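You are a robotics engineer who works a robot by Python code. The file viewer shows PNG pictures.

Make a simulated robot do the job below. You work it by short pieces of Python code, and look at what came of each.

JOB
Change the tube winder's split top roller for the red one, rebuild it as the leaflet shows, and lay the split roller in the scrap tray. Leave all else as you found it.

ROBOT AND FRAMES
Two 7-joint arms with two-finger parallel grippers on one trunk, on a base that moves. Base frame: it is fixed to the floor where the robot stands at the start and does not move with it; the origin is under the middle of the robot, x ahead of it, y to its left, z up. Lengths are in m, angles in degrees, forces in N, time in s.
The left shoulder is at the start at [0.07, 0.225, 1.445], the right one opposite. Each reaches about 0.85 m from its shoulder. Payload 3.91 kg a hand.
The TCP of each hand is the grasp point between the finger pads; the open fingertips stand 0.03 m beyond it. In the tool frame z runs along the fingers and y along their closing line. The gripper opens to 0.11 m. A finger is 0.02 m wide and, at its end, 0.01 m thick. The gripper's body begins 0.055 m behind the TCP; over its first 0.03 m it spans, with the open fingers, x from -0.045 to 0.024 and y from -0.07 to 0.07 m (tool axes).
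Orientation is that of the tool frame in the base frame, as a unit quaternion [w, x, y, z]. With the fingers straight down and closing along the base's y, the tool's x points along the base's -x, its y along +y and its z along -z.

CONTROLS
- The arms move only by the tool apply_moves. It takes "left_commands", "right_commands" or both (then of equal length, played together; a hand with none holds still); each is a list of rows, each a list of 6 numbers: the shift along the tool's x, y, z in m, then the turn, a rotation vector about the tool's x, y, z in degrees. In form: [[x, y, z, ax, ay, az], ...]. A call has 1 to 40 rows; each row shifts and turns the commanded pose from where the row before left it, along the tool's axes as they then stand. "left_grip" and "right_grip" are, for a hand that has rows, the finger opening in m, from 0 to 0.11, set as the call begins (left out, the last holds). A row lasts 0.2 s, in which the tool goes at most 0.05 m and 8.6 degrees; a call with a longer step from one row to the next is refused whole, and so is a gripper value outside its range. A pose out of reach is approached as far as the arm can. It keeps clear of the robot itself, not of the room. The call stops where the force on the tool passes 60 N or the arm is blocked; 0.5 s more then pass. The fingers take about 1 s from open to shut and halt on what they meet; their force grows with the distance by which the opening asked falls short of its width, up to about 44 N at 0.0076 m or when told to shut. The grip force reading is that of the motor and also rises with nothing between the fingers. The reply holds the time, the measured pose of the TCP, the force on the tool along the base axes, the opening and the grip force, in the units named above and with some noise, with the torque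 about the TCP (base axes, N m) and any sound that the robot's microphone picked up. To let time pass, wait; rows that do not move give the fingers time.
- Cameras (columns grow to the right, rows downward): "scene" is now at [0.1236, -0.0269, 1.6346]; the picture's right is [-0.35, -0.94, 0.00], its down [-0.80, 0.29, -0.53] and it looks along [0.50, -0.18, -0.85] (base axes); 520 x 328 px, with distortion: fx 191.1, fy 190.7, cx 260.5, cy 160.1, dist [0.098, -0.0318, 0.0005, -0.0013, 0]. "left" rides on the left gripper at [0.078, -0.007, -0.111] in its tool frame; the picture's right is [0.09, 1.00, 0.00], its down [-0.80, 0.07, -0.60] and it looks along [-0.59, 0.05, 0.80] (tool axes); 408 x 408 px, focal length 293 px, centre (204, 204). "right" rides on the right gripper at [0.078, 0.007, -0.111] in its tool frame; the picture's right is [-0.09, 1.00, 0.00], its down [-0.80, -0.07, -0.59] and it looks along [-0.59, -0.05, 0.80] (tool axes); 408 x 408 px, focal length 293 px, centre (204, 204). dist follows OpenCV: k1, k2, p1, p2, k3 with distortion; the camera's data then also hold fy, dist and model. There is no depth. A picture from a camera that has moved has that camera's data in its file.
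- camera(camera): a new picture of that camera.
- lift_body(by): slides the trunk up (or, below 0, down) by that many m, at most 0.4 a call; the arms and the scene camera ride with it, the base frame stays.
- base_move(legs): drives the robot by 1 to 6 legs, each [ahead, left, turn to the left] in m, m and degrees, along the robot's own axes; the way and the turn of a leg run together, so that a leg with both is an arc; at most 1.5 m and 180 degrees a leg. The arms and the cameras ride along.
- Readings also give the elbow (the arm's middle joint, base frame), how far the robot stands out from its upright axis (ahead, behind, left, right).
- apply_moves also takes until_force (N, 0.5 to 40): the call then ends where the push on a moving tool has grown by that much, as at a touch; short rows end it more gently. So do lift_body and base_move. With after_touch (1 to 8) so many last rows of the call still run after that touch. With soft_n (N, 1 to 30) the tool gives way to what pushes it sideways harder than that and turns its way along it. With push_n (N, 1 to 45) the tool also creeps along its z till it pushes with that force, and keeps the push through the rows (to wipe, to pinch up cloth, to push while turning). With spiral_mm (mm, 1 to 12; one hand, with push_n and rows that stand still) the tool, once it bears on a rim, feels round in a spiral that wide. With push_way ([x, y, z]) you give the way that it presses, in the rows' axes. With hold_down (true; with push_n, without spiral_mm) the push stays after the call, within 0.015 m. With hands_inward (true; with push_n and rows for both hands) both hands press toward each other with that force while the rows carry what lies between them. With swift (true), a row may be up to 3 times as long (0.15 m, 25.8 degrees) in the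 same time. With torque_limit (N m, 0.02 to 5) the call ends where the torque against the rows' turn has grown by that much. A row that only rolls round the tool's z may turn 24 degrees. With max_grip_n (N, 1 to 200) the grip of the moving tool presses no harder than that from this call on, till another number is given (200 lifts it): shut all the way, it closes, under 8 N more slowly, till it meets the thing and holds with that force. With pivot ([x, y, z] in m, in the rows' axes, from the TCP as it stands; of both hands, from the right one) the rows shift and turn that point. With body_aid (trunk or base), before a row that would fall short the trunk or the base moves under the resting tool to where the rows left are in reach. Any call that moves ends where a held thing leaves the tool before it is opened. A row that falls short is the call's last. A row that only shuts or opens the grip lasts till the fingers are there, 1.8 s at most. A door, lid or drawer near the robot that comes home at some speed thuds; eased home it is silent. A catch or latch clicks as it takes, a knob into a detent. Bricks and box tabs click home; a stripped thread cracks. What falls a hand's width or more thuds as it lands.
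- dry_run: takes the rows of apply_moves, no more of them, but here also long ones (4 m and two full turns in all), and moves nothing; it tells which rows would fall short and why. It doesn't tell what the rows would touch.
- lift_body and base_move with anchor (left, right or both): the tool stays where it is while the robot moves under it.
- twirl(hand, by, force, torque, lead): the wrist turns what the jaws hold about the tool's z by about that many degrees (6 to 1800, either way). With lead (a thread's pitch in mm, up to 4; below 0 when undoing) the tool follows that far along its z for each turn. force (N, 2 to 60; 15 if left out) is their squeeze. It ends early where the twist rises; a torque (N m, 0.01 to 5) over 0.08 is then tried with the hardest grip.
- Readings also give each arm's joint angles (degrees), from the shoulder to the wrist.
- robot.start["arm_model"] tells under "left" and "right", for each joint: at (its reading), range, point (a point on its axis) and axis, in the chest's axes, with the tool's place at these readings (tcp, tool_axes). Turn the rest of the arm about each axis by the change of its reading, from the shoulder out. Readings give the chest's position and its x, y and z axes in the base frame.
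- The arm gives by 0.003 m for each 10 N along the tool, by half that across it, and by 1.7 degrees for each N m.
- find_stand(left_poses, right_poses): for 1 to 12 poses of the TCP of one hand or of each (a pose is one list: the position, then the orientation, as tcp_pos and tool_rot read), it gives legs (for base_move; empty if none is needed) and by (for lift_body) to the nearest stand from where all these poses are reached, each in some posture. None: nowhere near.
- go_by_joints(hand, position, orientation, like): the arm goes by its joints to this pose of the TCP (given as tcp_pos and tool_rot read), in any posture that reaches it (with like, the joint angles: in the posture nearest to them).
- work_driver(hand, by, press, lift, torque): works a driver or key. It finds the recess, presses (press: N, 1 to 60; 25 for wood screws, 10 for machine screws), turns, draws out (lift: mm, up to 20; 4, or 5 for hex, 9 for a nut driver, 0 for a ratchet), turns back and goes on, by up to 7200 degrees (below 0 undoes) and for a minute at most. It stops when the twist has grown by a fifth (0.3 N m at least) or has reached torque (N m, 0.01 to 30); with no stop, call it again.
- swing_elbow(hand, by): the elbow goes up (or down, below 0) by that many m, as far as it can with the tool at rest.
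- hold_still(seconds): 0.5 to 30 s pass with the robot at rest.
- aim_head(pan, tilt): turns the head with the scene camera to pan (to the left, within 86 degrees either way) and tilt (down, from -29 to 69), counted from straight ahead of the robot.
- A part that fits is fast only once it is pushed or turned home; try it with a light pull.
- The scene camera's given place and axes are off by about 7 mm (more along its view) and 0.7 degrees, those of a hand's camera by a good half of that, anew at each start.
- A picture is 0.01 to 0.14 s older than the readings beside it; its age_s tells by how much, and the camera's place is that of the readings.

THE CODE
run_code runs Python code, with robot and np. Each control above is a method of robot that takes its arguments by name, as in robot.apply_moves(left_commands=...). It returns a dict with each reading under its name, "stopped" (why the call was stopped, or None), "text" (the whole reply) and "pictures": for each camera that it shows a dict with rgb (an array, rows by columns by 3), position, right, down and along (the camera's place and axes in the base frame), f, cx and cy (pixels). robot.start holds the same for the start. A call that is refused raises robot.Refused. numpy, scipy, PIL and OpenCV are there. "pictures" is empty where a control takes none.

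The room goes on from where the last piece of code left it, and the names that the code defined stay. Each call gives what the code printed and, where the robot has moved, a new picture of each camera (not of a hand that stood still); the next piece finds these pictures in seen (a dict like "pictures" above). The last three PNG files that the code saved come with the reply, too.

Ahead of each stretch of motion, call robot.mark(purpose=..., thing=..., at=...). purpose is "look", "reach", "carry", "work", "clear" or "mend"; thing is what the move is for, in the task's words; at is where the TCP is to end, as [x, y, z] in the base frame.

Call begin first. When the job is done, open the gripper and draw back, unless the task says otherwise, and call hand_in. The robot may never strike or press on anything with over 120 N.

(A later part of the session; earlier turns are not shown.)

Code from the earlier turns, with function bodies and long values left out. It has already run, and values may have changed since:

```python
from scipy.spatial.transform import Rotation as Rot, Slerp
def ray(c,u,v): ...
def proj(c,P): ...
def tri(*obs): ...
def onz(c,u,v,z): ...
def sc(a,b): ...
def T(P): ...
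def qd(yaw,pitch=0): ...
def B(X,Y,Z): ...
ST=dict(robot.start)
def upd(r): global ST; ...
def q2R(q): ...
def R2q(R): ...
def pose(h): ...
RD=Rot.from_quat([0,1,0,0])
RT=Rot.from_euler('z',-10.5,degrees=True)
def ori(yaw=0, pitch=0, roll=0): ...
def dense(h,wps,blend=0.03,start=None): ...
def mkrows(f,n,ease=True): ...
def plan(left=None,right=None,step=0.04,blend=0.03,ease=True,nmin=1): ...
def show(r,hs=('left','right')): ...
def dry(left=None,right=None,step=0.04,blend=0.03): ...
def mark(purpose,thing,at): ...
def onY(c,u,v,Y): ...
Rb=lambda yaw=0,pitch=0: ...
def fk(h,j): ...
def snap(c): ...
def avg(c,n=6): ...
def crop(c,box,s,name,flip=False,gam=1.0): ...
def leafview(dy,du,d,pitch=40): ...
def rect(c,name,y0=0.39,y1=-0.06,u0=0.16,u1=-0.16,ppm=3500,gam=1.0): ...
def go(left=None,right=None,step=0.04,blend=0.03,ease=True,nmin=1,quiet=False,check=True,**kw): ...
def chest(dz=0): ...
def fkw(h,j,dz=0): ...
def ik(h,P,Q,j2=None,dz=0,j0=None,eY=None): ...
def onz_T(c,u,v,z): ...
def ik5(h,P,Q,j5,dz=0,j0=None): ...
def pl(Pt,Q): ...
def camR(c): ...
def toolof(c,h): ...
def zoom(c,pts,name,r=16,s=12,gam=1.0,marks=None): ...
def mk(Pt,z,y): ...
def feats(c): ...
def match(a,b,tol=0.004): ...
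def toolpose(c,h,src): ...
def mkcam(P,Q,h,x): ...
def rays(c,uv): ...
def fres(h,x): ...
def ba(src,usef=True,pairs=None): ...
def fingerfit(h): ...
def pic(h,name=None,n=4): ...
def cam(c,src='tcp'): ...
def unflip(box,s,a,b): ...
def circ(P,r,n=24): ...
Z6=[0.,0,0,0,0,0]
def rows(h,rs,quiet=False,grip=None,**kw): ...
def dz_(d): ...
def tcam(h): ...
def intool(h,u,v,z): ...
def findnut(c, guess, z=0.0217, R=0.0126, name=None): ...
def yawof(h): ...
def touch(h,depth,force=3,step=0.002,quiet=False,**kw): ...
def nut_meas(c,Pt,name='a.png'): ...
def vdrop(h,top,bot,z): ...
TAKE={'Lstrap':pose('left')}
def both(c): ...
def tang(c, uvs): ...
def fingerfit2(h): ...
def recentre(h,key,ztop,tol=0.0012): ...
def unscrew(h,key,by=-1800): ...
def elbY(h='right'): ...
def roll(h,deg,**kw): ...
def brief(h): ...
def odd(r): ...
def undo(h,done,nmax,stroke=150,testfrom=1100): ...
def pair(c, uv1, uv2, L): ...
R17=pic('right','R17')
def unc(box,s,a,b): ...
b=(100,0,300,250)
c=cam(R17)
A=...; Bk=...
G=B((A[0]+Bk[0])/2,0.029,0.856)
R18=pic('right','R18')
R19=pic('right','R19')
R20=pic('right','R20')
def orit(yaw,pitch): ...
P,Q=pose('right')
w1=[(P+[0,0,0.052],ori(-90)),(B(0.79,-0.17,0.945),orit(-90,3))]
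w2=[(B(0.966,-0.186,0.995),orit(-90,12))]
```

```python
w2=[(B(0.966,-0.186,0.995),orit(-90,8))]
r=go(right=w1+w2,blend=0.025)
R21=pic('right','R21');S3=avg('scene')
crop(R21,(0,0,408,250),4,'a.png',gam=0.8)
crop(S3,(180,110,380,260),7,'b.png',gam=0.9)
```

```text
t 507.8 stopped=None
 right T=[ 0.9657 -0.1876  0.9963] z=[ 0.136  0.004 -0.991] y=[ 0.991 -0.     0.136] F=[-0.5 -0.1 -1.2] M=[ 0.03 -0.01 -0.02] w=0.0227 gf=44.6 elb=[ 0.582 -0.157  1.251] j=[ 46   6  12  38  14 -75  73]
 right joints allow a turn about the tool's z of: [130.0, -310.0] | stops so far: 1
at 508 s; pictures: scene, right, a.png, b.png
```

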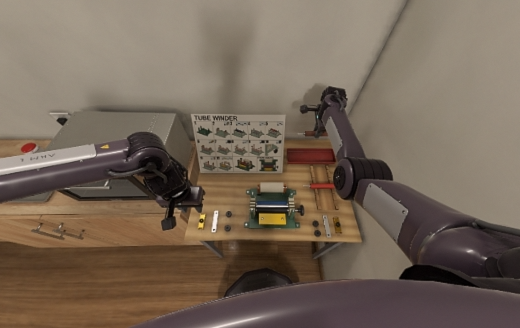

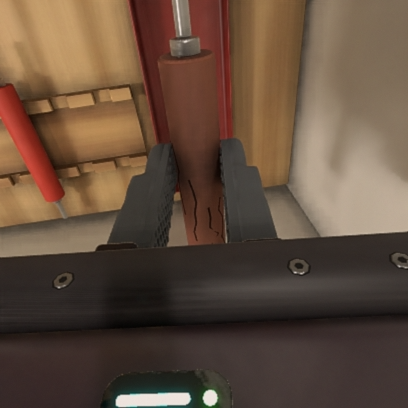

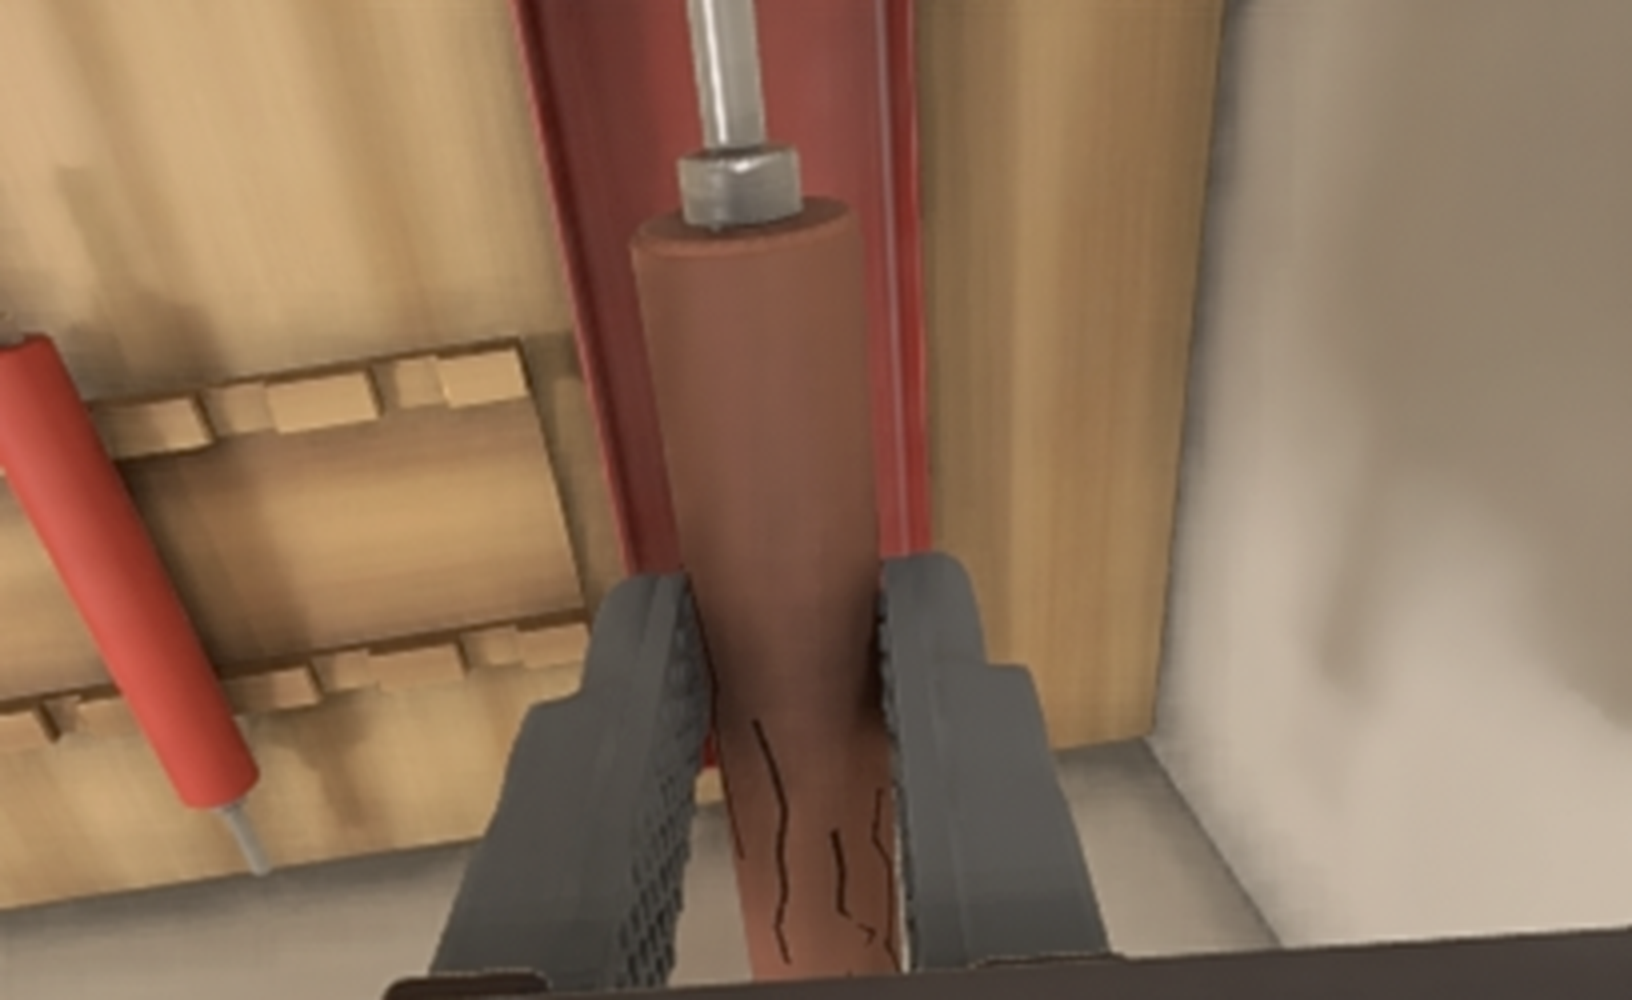

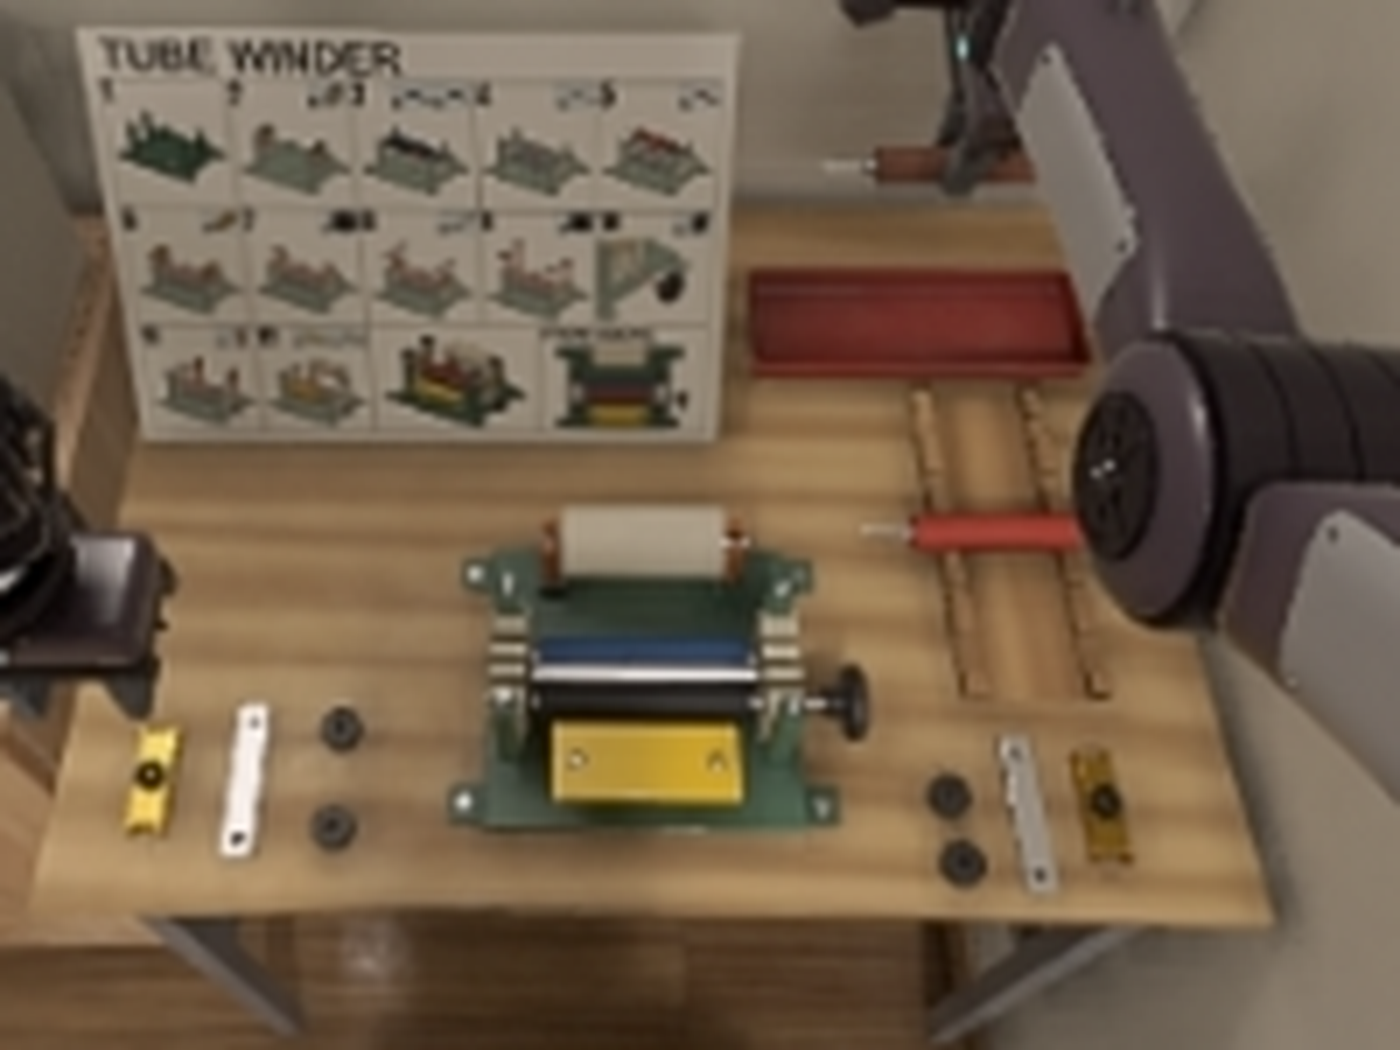

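```python
c=cam(R21);b=(0,0,408,250)
print([onz_T(c,*unc(b,4,*q),0.786) for q in [(510,0),(625,570),(915,0),(930,550),(705,768)]])
print('red',[onz_T(c,*unc(b,4,*q),0.787) for q in [(262,872),(222,790),(12,345)]])
mark('carry','split top roller',B(0.966,-0.187,0.80))
r=upd(robot.lift_body(by=-0.18));show(r)
R22=pic('right','R22')
```

```text
[array([ 0.937, -0.119,  0.786]), array([ 0.9372, -0.2529,  0.786 ]), array([ 1.0265, -0.1273,  0.786 ]), array([ 1.0257, -0.2601,  0.786 ]), array([ 0.9499, -0.3236,  0.786 ])]
red [array([ 0.805 , -0.3367,  0.787 ]), array([ 0.8048, -0.3044,  0.787 ]), array([ 0.8053, -0.1745,  0.787 ])]
t 510.4 stopped=None
 left T=[0.6013 0.2793 0.8616] z=[-0.     0.004 -1.   ] y=[0.005 1.    0.004] F=[ 0.3 -0.8 -0.5] M=[-0.01 -0.01  0.05] w=0.0367 gf=0.2 elb=[0.463 0.51  1.227] j=[  82   43 -108  110  -70  -14  145]
 right T=[ 0.9643 -0.1874  0.816 ] z=[ 0.134  0.005 -0.991] y=[ 0.991 -0.     0.134] F=[-0.7  0.4 -1. ] M=[0.02 0.   0.  ] w=0.0227 gf=44.2 elb=[ 0.581 -0.162  1.069] j=[ 45   7  12  38  11 -75  76]
 stops so far: 1
at 510 s; pictures: scene, right, left
```

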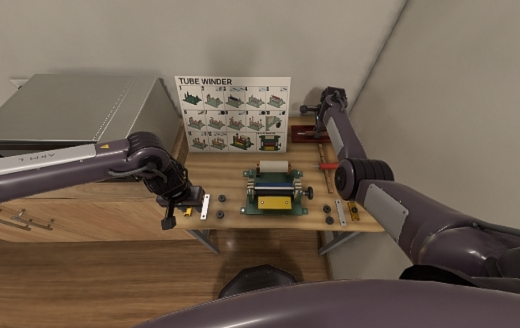

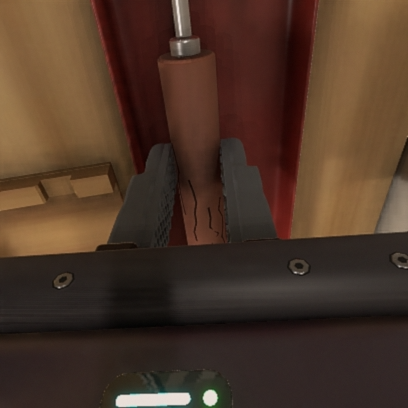

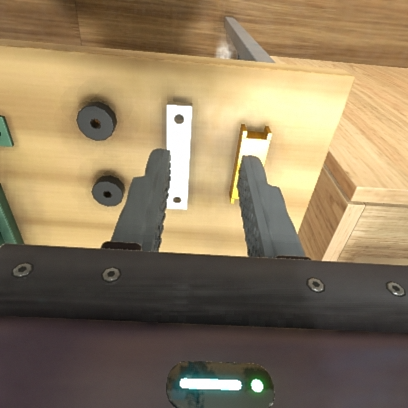

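```python
c=cam(R22);print([onz_T(c,*q,0.786) for q in [(91,0),(131,165),(318,0),(296,230)]])
P,Q=pose('right')
d1=Q.inv().apply(B(0.003,0,-0.003));d2=Q.inv().apply([0,0,-0.0015])
r=rows('right',[list(d1)+[0,0,0]]*2+[list(d2)+[0,0,0]]*12,until_force=3)
assert r['stopped']
mark('clear','split top roller',pose('right')[0]+[0,0,0.1])
rows('right',[Z6],grip=0.038,quiet=True)
R23=pic('right','R23')
```

```text
[array([ 0.9357, -0.1165,  0.786 ]), array([ 0.9342, -0.1857,  0.786 ]), array([ 1.0241, -0.1247,  0.786 ]), array([ 1.0275, -0.2496,  0.786 ])]
t 512.6 stopped=stopped in row 9 (right hand): the force on the tool changed by as much as was asked; the commanded pose now lies on the row's line, as far along as the tool got
 right T=[ 0.9721 -0.1874  0.8035] z=[ 0.136 -0.002 -0.991] y=[ 0.991 -0.003  0.136] F=[ 0.1  0.9 -0.9] M=[0.01 0.02 0.  ] w=0.0227 gf=44.0 elb=[ 0.595 -0.163  1.089] j=[ 49   8  11  29  10 -71  77]
 right joints allow a turn about the tool's z of: [120.0, -290.0] | stops so far: 1 | stopped in row 9 (right hand): the force on the tool changed by as much as was asked; the commanded pose now lies on the row's line, as far along as the tool got
at 514 s; pictures: scene, right
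```

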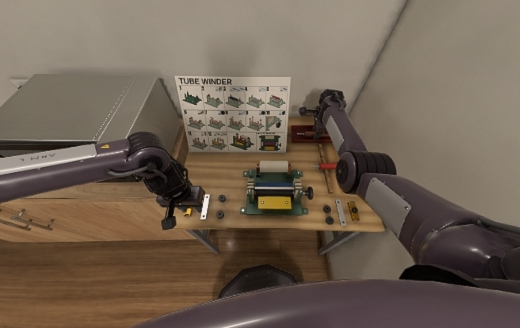

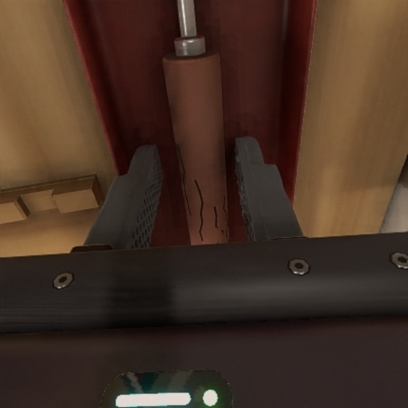

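```python
r=upd(robot.lift_body(by=0.09));show(r,['right'])
mark('reach','red roller',B(0.80,-0.223,0.812))
r=go(right=[(B(0.83,-0.218,0.885),orit(-90,1)),(B(0.80,-0.223,0.865),ori(-90))],right_grip=0.042)
R24=pic('right','R24');crop(R24,(80,0,320,250),5,'a.png',gam=0.8)
```

```text
t 515.2 stopped=None
 right T=[ 0.9714 -0.1866  0.8935] z=[ 0.139 -0.001 -0.99 ] y=[ 0.99  -0.001  0.139] F=[ 0.3 -0.6 -0.2] M=[ 0.02 -0.01 -0.01] w=0.0380 gf=0.0 elb=[ 0.592 -0.163  1.173] j=[ 48   7  12  30  11 -70  77]
 stops so far: 1
t 517.7 stopped=None
 right T=[ 0.8013 -0.2239  0.8654] z=[-0.003  0.005 -1.   ] y=[ 1.    -0.004 -0.003] F=[ 0.9 -0.1  0.1] M=[-0.02 -0.02  0.01] w=0.0418 gf=0.0 elb=[ 0.445 -0.172  1.07 ] j=[ 13   4  15  78  17 -91  68]
 right joints allow a turn about the tool's z of: [190.0, -360.0] | stops so far: 1
at 518 s; pictures: scene, right, left, a.png
```

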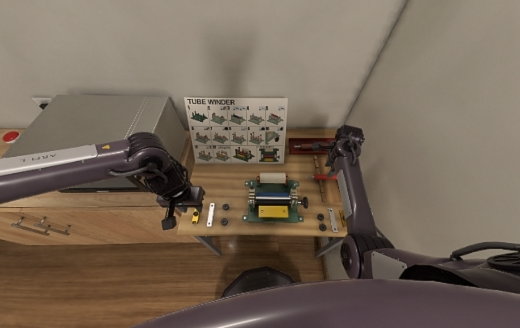

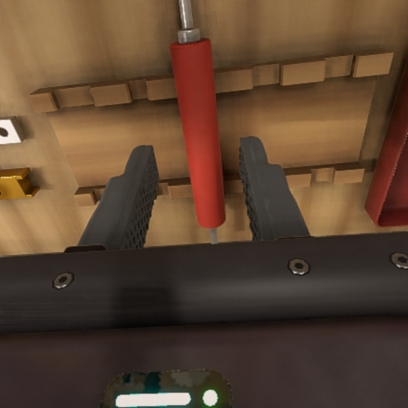

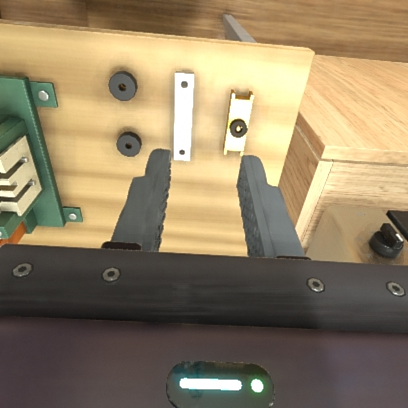

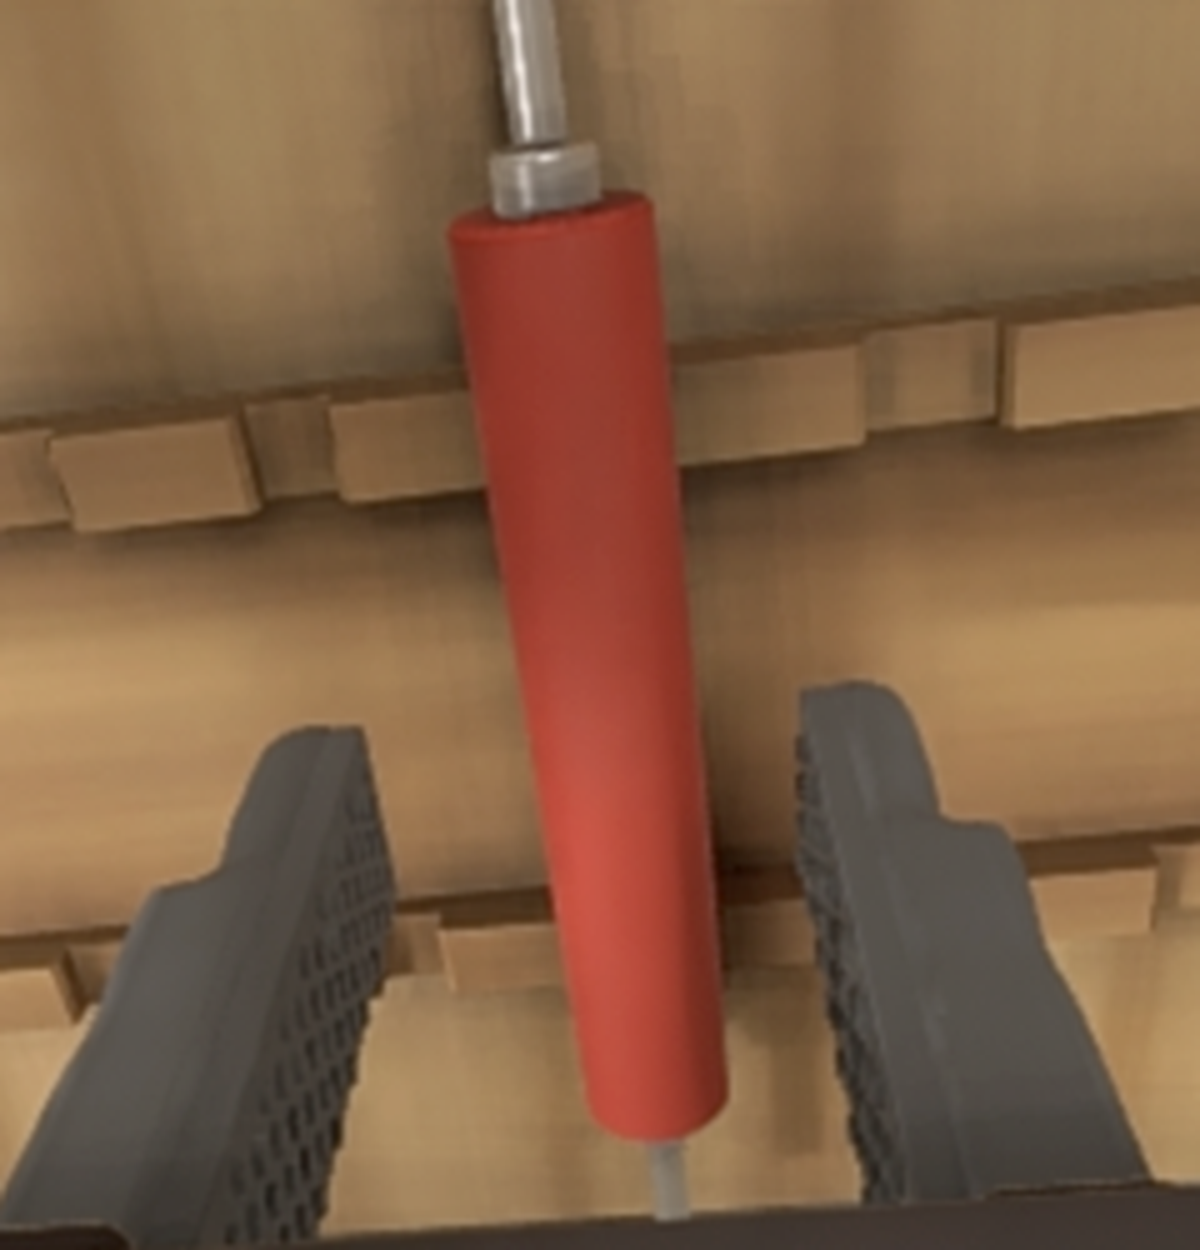

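```python
b=(80,0,320,250)
A,Bk=pair(R24,unc(b,5,550,216),unc(b,5,659,1106),0.132);print(A,Bk)
b17=(100,0,300,250);print('split',pair(R17,unc(b17,5,459,155),unc(b17,5,541,1040),0.132))
c=cam(R24);print('dia',np.linalg.norm(onz_T(c,*unc(b,5,449,240),A[2])-onz_T(c,*unc(b,5,653,212),A[2])),np.linalg.norm(onz_T(cam(R17),*unc(b17,5,360,175),0.831)-onz_T(cam(R17),*unc(b17,5,559,160),0.831)))
print('rail inner',onz_T(c,*unc(b,5,680,466),0.778),onz_T(c,*unc(b,5,720,905),0.778))
print('split in tool',intool('right',92+377/4,222/4,0.0255),intool('right',92+370/4,148/4,0.0255))
yw=np.degrees(np.arctan2(Bk[0]-A[0],A[1]-Bk[1]));print(yw)
```

```text
[ 0.8007 -0.1774  0.7834] [ 0.8029 -0.3093  0.7834]
split (array([0.6879, 0.0782, 0.8288]), array([ 0.6872, -0.0538,  0.8288]))
dia 0.023526934065753426 0.02346377352827989
rail inner [ 0.8136 -0.2078  0.778 ] [ 0.8153 -0.2743  0.778 ]
split in tool [0.0492 0.0005 0.0255] [0.0558 0.0006 0.0255]
0.9758054444337503
at 518 s; pictures: none, as the robot has not moved
```

```python
G=B(0.8015,-0.2269,0.8112)
r=go(right=[(G,ori(-89.1))],step=0.02,right_grip=0.04)
R25=pic('right','R25')
r=rows('right',[Z6,Z6],grip=0.0)
R26=pic('right','R26')
assert 0.02<ST['right_grip_width']<0.026
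zoom([R19,R26],[(190,98),(190,98)],'a.png',r=98,s=4,gam=0.8)
```

```text
t 519.2 stopped=None
 right T=[ 0.7993 -0.2257  0.8117] z=[ 0.003 -0.005 -1.   ] y=[1.    0.012 0.003] F=[-1.5 -0.3 -0.3] M=[0.02 0.   0.  ] w=0.0400 gf=0.0 elb=[ 0.448 -0.165  1.074] j=[ 15   2  18  68  15 -82  67]
 right joints allow a turn about the tool's z of: [230.0, -360.0] | stops so far: 1
t 520.2 stopped=None
 right T=[ 0.8004 -0.2245  0.8109] z=[ 0.003 -0.005 -1.   ] y=[1.    0.012 0.003] F=[-0.3  0.1  0.4] M=[ 0.03  0.03 -0.05] w=0.0229 gf=44.6 elb=[ 0.448 -0.165  1.074] j=[ 14   2  18  68  15 -82  67]
 right joints allow a turn about the tool's z of: [230.0, -360.0] | stops so far: 1
at 520 s; pictures: scene, right, a.png
```

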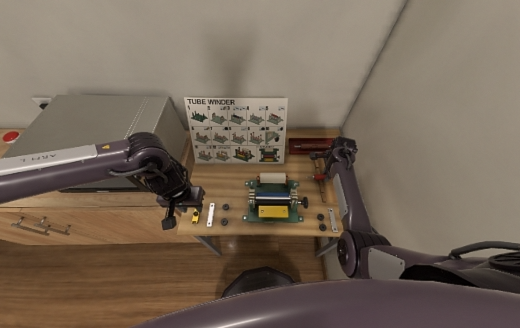

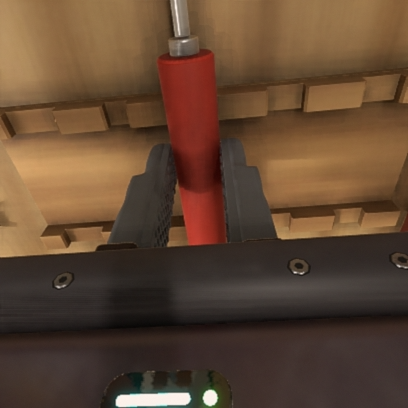

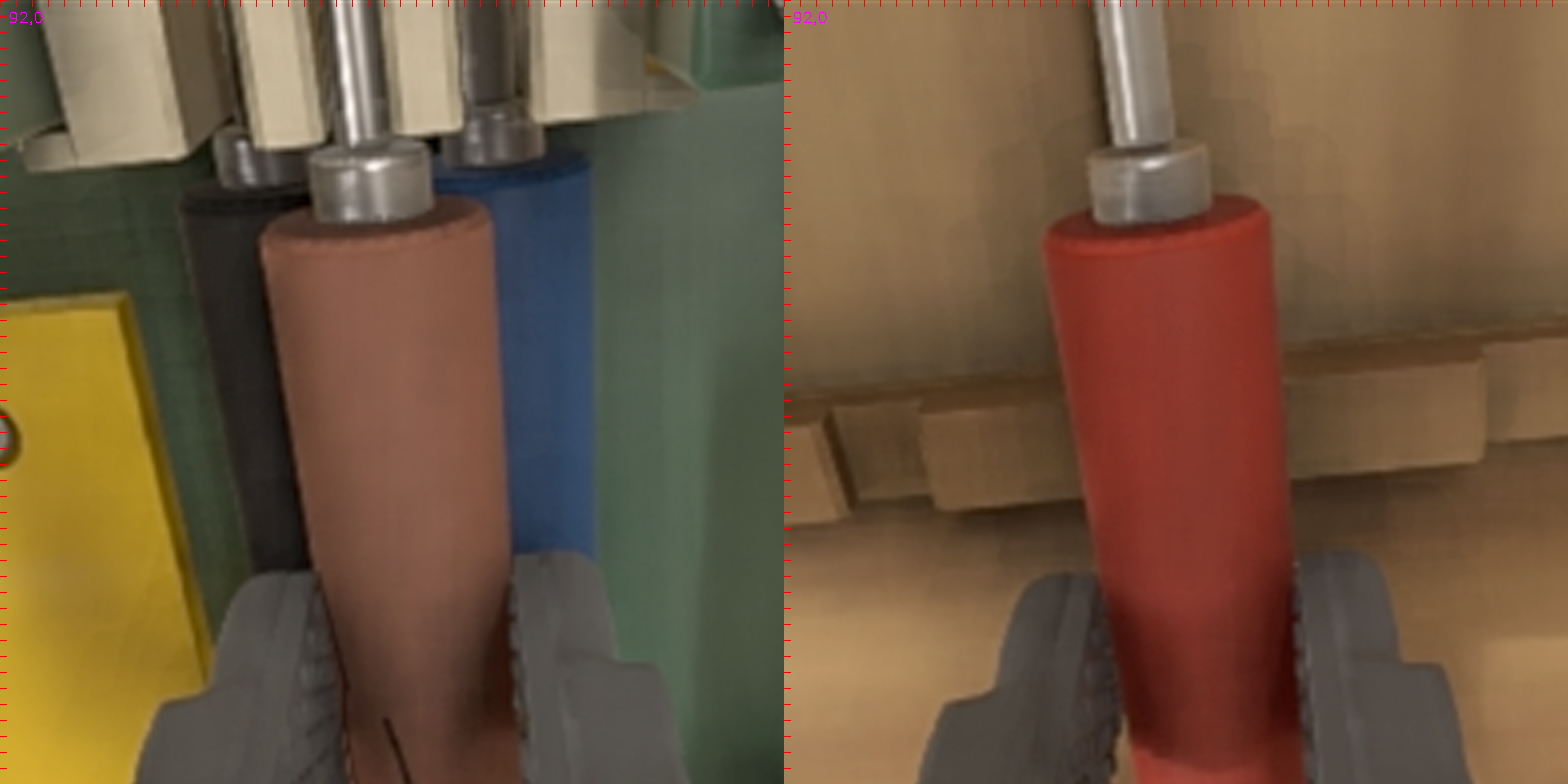

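```python
def edges(c,v,u0,u1):
    a=c['rgb'][v-1:v+2].astype(float).mean(0);red=(a[:,0]-a[:,1])/(a.sum(1)+30)
    mid=int((u0+u1)/2);ref=np.median(red[mid-10:mid+10]);out=[]
    for s,e in ((-1,u0),(1,u1)):
        bg=np.median(red[e:e+3*s:s]);th=(ref+bg)/2;u=mid
        while red[u+s]>th and abs(u-mid)<45: u+=s
        out.append(u+s*(red[u]-th)/(red[u]-red[u+s]))
    return out
def rollerfit(c,vs=(70,80,95,110,125,135),R=0.012):
    tc=tcam('right');o=tc['position'];out=[]
    for v in vs:
        uc=187+(v-60)*0.105;l,r_=edges(c,v,int(uc-33+(v-60)*0.06),int(uc+34-(v-60)*0.06))
        ang=[np.arctan2(ray(tc,u,v)[1][1],ray(tc,u,v)[1][2]) for u in (l,r_)]
        d=R/np.sin((ang[1]-ang[0])/2);m=np.mean(ang)
        z=o[2]+d*np.cos(m);out.append([intool('right',(l+r_)/2,v,z)[0],o[1]+d*np.sin(m),z])
    return np.array(out)
print(rollerfit(R19));print(rollerfit(R26));print(rollerfit(R25))
```

```text
[[0.0443 0.0002 0.0227]
 [0.0404 0.0001 0.0228]
 [0.0346 0.0001 0.0219]
 [0.028  0.0001 0.0222]
 [0.0213 0.0001 0.0218]
 [0.0168 0.0002 0.0211]]
[[ 0.043  -0.0004  0.0293]
 [ 0.0391 -0.0003  0.0283]
 [ 0.0326 -0.0003  0.0288]
 [ 0.0257 -0.0003  0.0289]
 [ 0.0196 -0.0002  0.0261]
 [ 0.0134 -0.0002  0.0288]]
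[[ 0.043  -0.0012  0.0295]
 [ 0.0388 -0.0012  0.0298]
 [ 0.0325 -0.0011  0.0295]
 [ 0.0256 -0.0011  0.0295]
 [ 0.0185 -0.001   0.0289]
 [ 0.0134 -0.001   0.029 ]]
at 520 s; pictures: none, as the robot has not moved
```

```python
from scipy.ndimage import map_coordinates,gaussian_filter1d
def lumedge(c,v,u,half=3):
    g=c['rgb'].astype(float)@np.array([0.299,0.587,0.114]);us=np.arange(u-half,u+half,0.05)
    pr=np.mean([map_coordinates(g,[np.full_like(us,v+dv),us+dv*sl],order=3) for dv,sl in zip(range(-3,4),[0.11 if u<195 else 0.04]*7)],0)
    d=np.abs(np.gradient(gaussian_filter1d(pr,6)));return us[d.argmax()]
def dist(c,v,l,r_,R=0.012):
    tc=tcam('right');l,r_=lumedge(c,v,l),lumedge(c,v,r_)
    ang=[np.arctan2(ray(tc,u,v)[1][1],ray(tc,u,v)[1][2]) for u in (l,r_)]
    return round(l,2),round(r_,2),round(tc['position'][2]+R/np.sin((ang[1]-ang[0])/2)*np.cos(np.mean(ang)),4)
print('split grip',[dist(R19,v,158+(v-60)*0.155,215+(v-60)*0.055) for v in (68,85,120)])
print('split tray',[dist(R21,v,158+(v-60)*0.155,215+(v-60)*0.055) for v in (68,85,120)])
print('split hover',[dist(R17,v,171.5+(v-33)*0.125,211+(v-33)*0.06) for v in (40,60,80)])
print('red grip',[dist(R26,v,157.5+(v-60)*0.155,213.5+(v-60)*0.06) for v in (68,85,125)])
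print('red hover',[dist(R24,v,169.3+(v-46)*0.155,210+(v-46)*0.08) for v in (52,64,110)])
zoom([R18,R25],[(190,98),(190,98)],'a.png',r=98,s=4,gam=0.8)
```

```text
split grip [(np.float64(158.14), np.float64(215.59), np.float64(0.0275)), (np.float64(160.93), np.float64(216.58), np.float64(0.0274)), (np.float64(166.65), np.float64(218.55), np.float64(0.0273))]
split tray [(np.float64(158.04), np.float64(215.49), np.float64(0.0275)), (np.float64(160.88), np.float64(214.78), np.float64(0.0317)), (np.float64(166.8), np.float64(218.4), np.float64(0.0281))]
split hover [(np.float64(171.73), np.float64(211.92), np.float64(0.0941)), (np.float64(174.28), np.float64(213.22), np.float64(0.0931)), (np.float64(177.03), np.float64(214.52), np.float64(0.0931))]
red grip [(np.float64(158.14), np.float64(214.38), np.float64(0.0304)), (np.float64(159.98), np.float64(215.2), np.float64(0.0285)), (np.float64(167.13), np.float64(218.6), np.float64(0.027))]
red hover [(np.float64(170.03), np.float64(211.33), np.float64(0.0847)), (np.float64(171.44), np.float64(212.29), np.float64(0.0825)), (np.float64(178.97), np.float64(216.02), np.float64(0.0839))]
at 520 s; pictures: a.png
```

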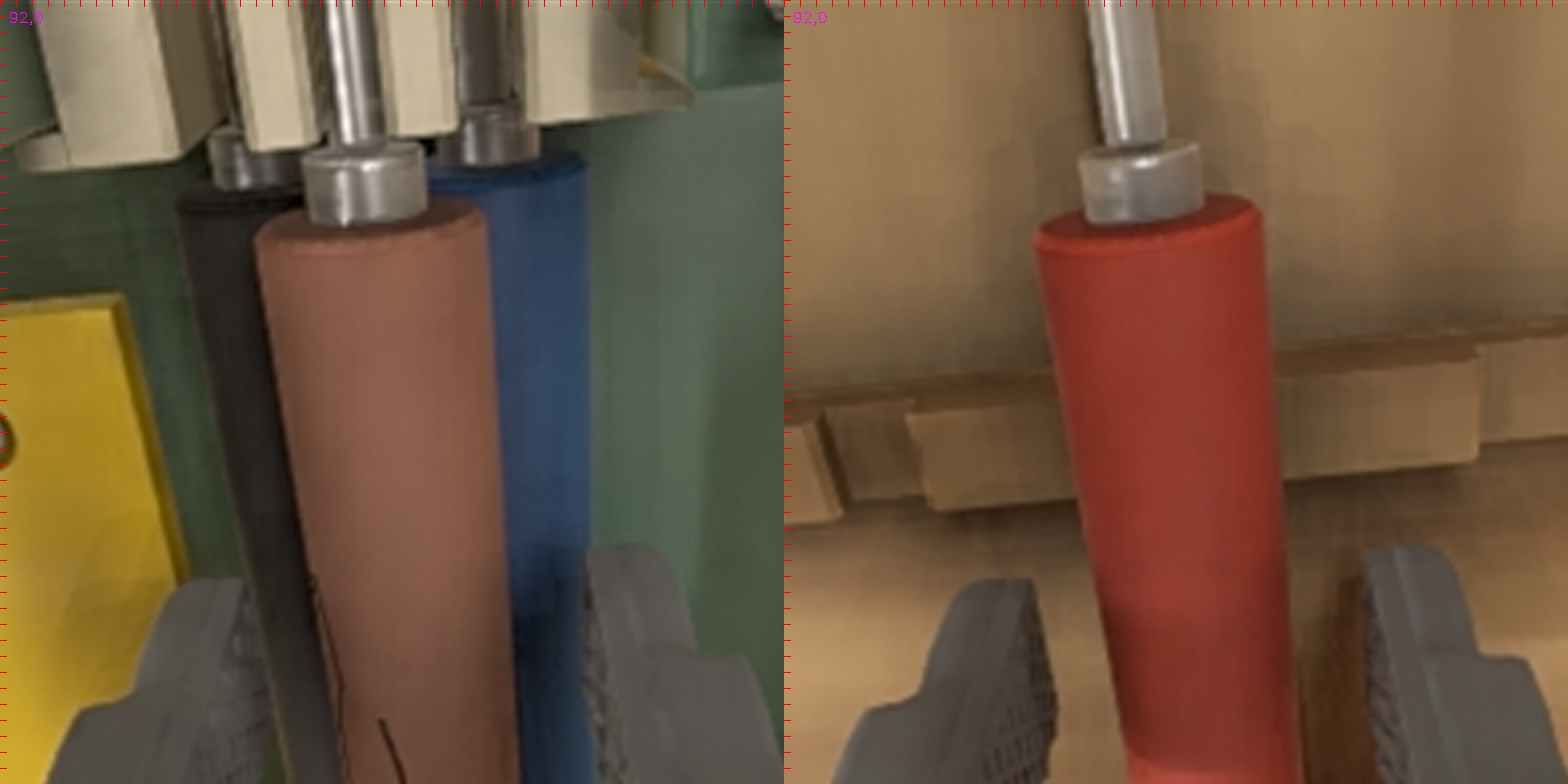

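```python
mark('mend','red roller',pose('right')[0]-[0,0,0.006])
rows('right',[Z6],grip=0.032,quiet=True)
rows('right',[dz_(0.003)]*2,quiet=True)
r=rows('right',[Z6,Z6],grip=0.0)
R27=pic('right','R27')
print('red grip',[dist(R27,v,156.5+(v-60)*0.155,215+(v-60)*0.06) for v in (68,85,125)])
mark('carry','red roller',B(0.687,0.029,0.853))
r=upd(robot.lift_body(by=0.09));show(r,['right']);print(r['trunk travel left (down, up)'])
R28=pic('right','R28')
zoom([R27,R28],[(190,98),(190,98)],'a.png',r=98,s=4,gam=0.8)
```

```text
t 522.6 stopped=None
 right T=[ 0.7996 -0.2255  0.8047] z=[ 0.002 -0.004 -1.   ] y=[1.    0.012 0.002] F=[-0.6 -0.6  0. ] M=[0.01 0.   0.02] w=0.0228 gf=43.9 elb=[ 0.452 -0.164  1.07 ] j=[ 15   2  18  66  15 -81  67]
 right joints allow a turn about the tool's z of: [230.0, -360.0] | stops so far: 1
red grip [(np.float64(155.29), np.float64(214.53), np.float64(0.0236)), (np.float64(159.13), np.float64(215.7), np.float64(0.0253)), (np.float64(164.68), np.float64(219.55), np.float64(0.0189))]
t 524.3 stopped=None
 right T=[ 0.8014 -0.2258  0.8943] z=[ 0.002 -0.004 -1.   ] y=[1.    0.012 0.002] F=[ 0.  -0.6 -0.5] M=[0.05 0.03 0.03] w=0.0228 gf=44.2 elb=[ 0.452 -0.165  1.162] j=[ 15   3  18  67  13 -81  69]
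 stops so far: 1
[-0.939, 0.001]
at 524 s; pictures: scene, right, left, a.png
```

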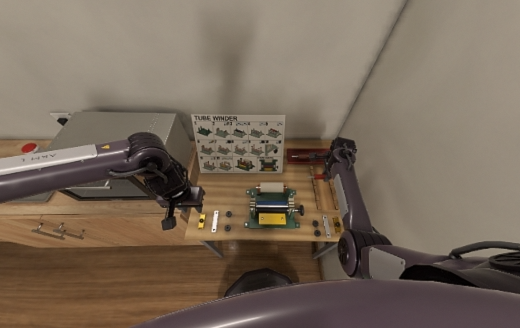

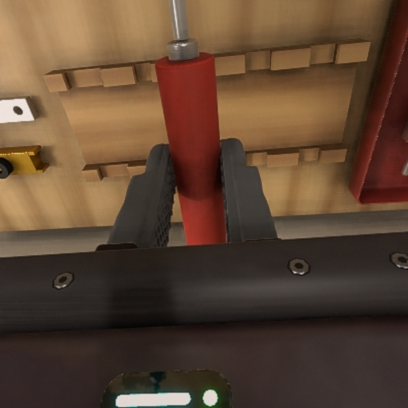

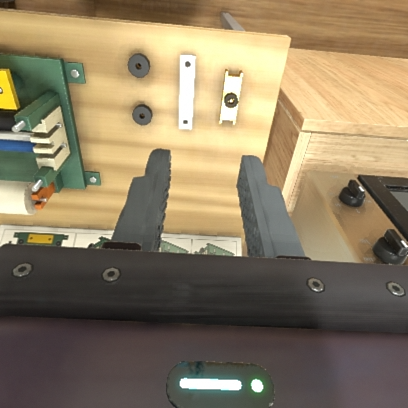

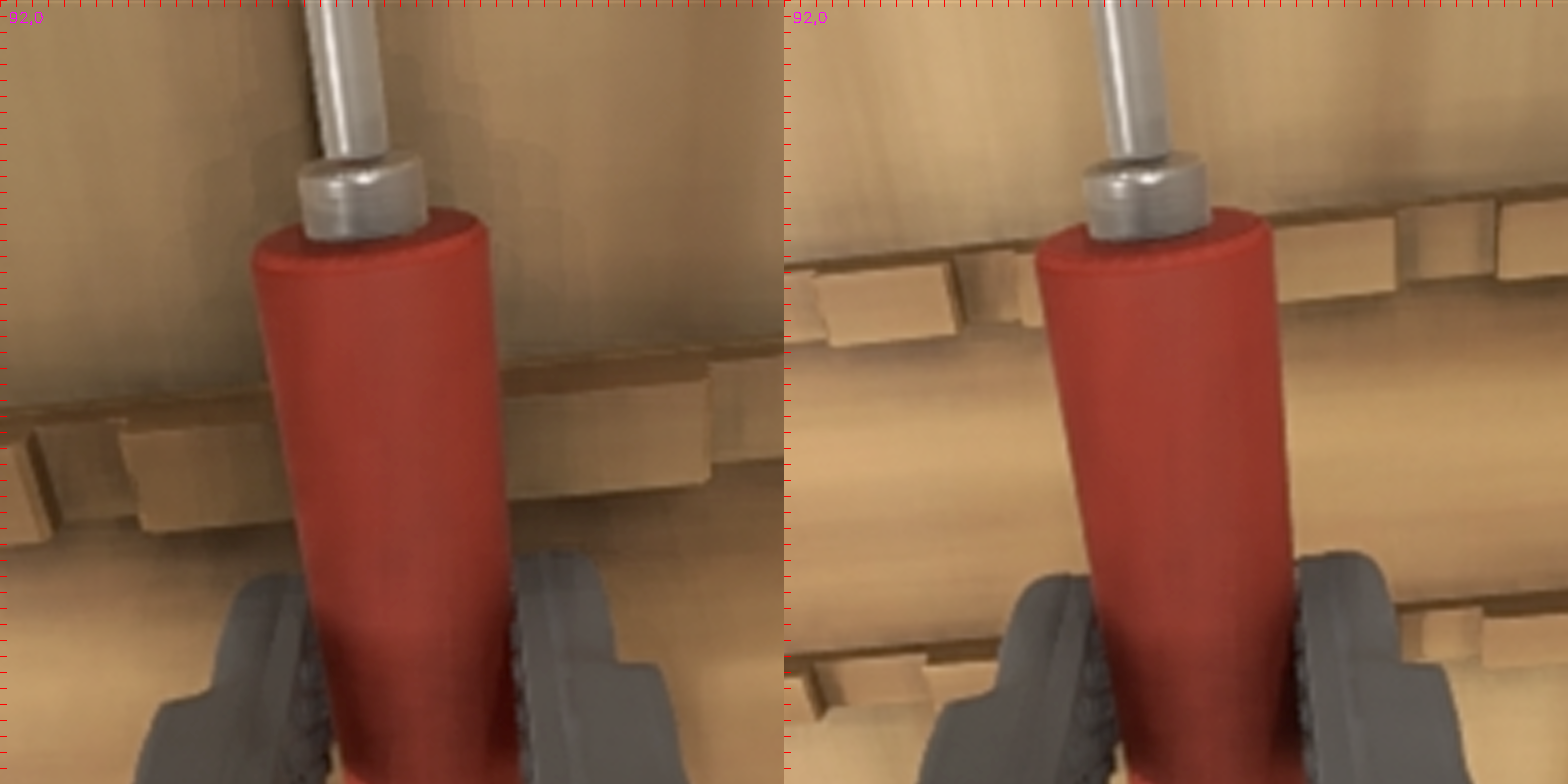

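```python
print('red collar',intool('right',92+362/4,170/4,0.023),'split collar',intool('right',92+369/4,152/4,0.0273))
P,Q=pose('right')
r=go(right=[(B(0.785,-0.2,0.928),ori(-90)),(B(0.69,0.015,0.928),ori(-90)),(B(0.687,0.0295,0.915),ori(-90)),(B(0.687,0.0295,0.873),ori(-90))],blend=0.02,step=0.036)
R29=pic('right','R29');L27=pic('left','L27')
zoom([R20,R29],[(190,98),(190,98)],'a.png',r=98,s=4,gam=0.8)
crop(L27,(0,80,110,210),9,'b.png',flip=True)
```

```text
red collar [ 0.0543 -0.0003  0.023 ] split collar [0.0553 0.0003 0.0273]
t 527.7 stopped=None
 right T=[0.6845 0.0273 0.8744] z=[-0.001  0.006 -1.   ] y=[ 1.     0.003 -0.001] F=[ 0.1 -0.3 -0.9] M=[ 0.03 -0.03  0.02] w=0.0228 gf=44.3 elb=[ 0.371 -0.117  1.148] j=[  1  -7 -19  77  30 -79  90]
 right joints allow a turn about the tool's z of: [20.0, -360.0] | stops so far: 1
at 528 s; pictures: scene, right, a.png, b.png
```

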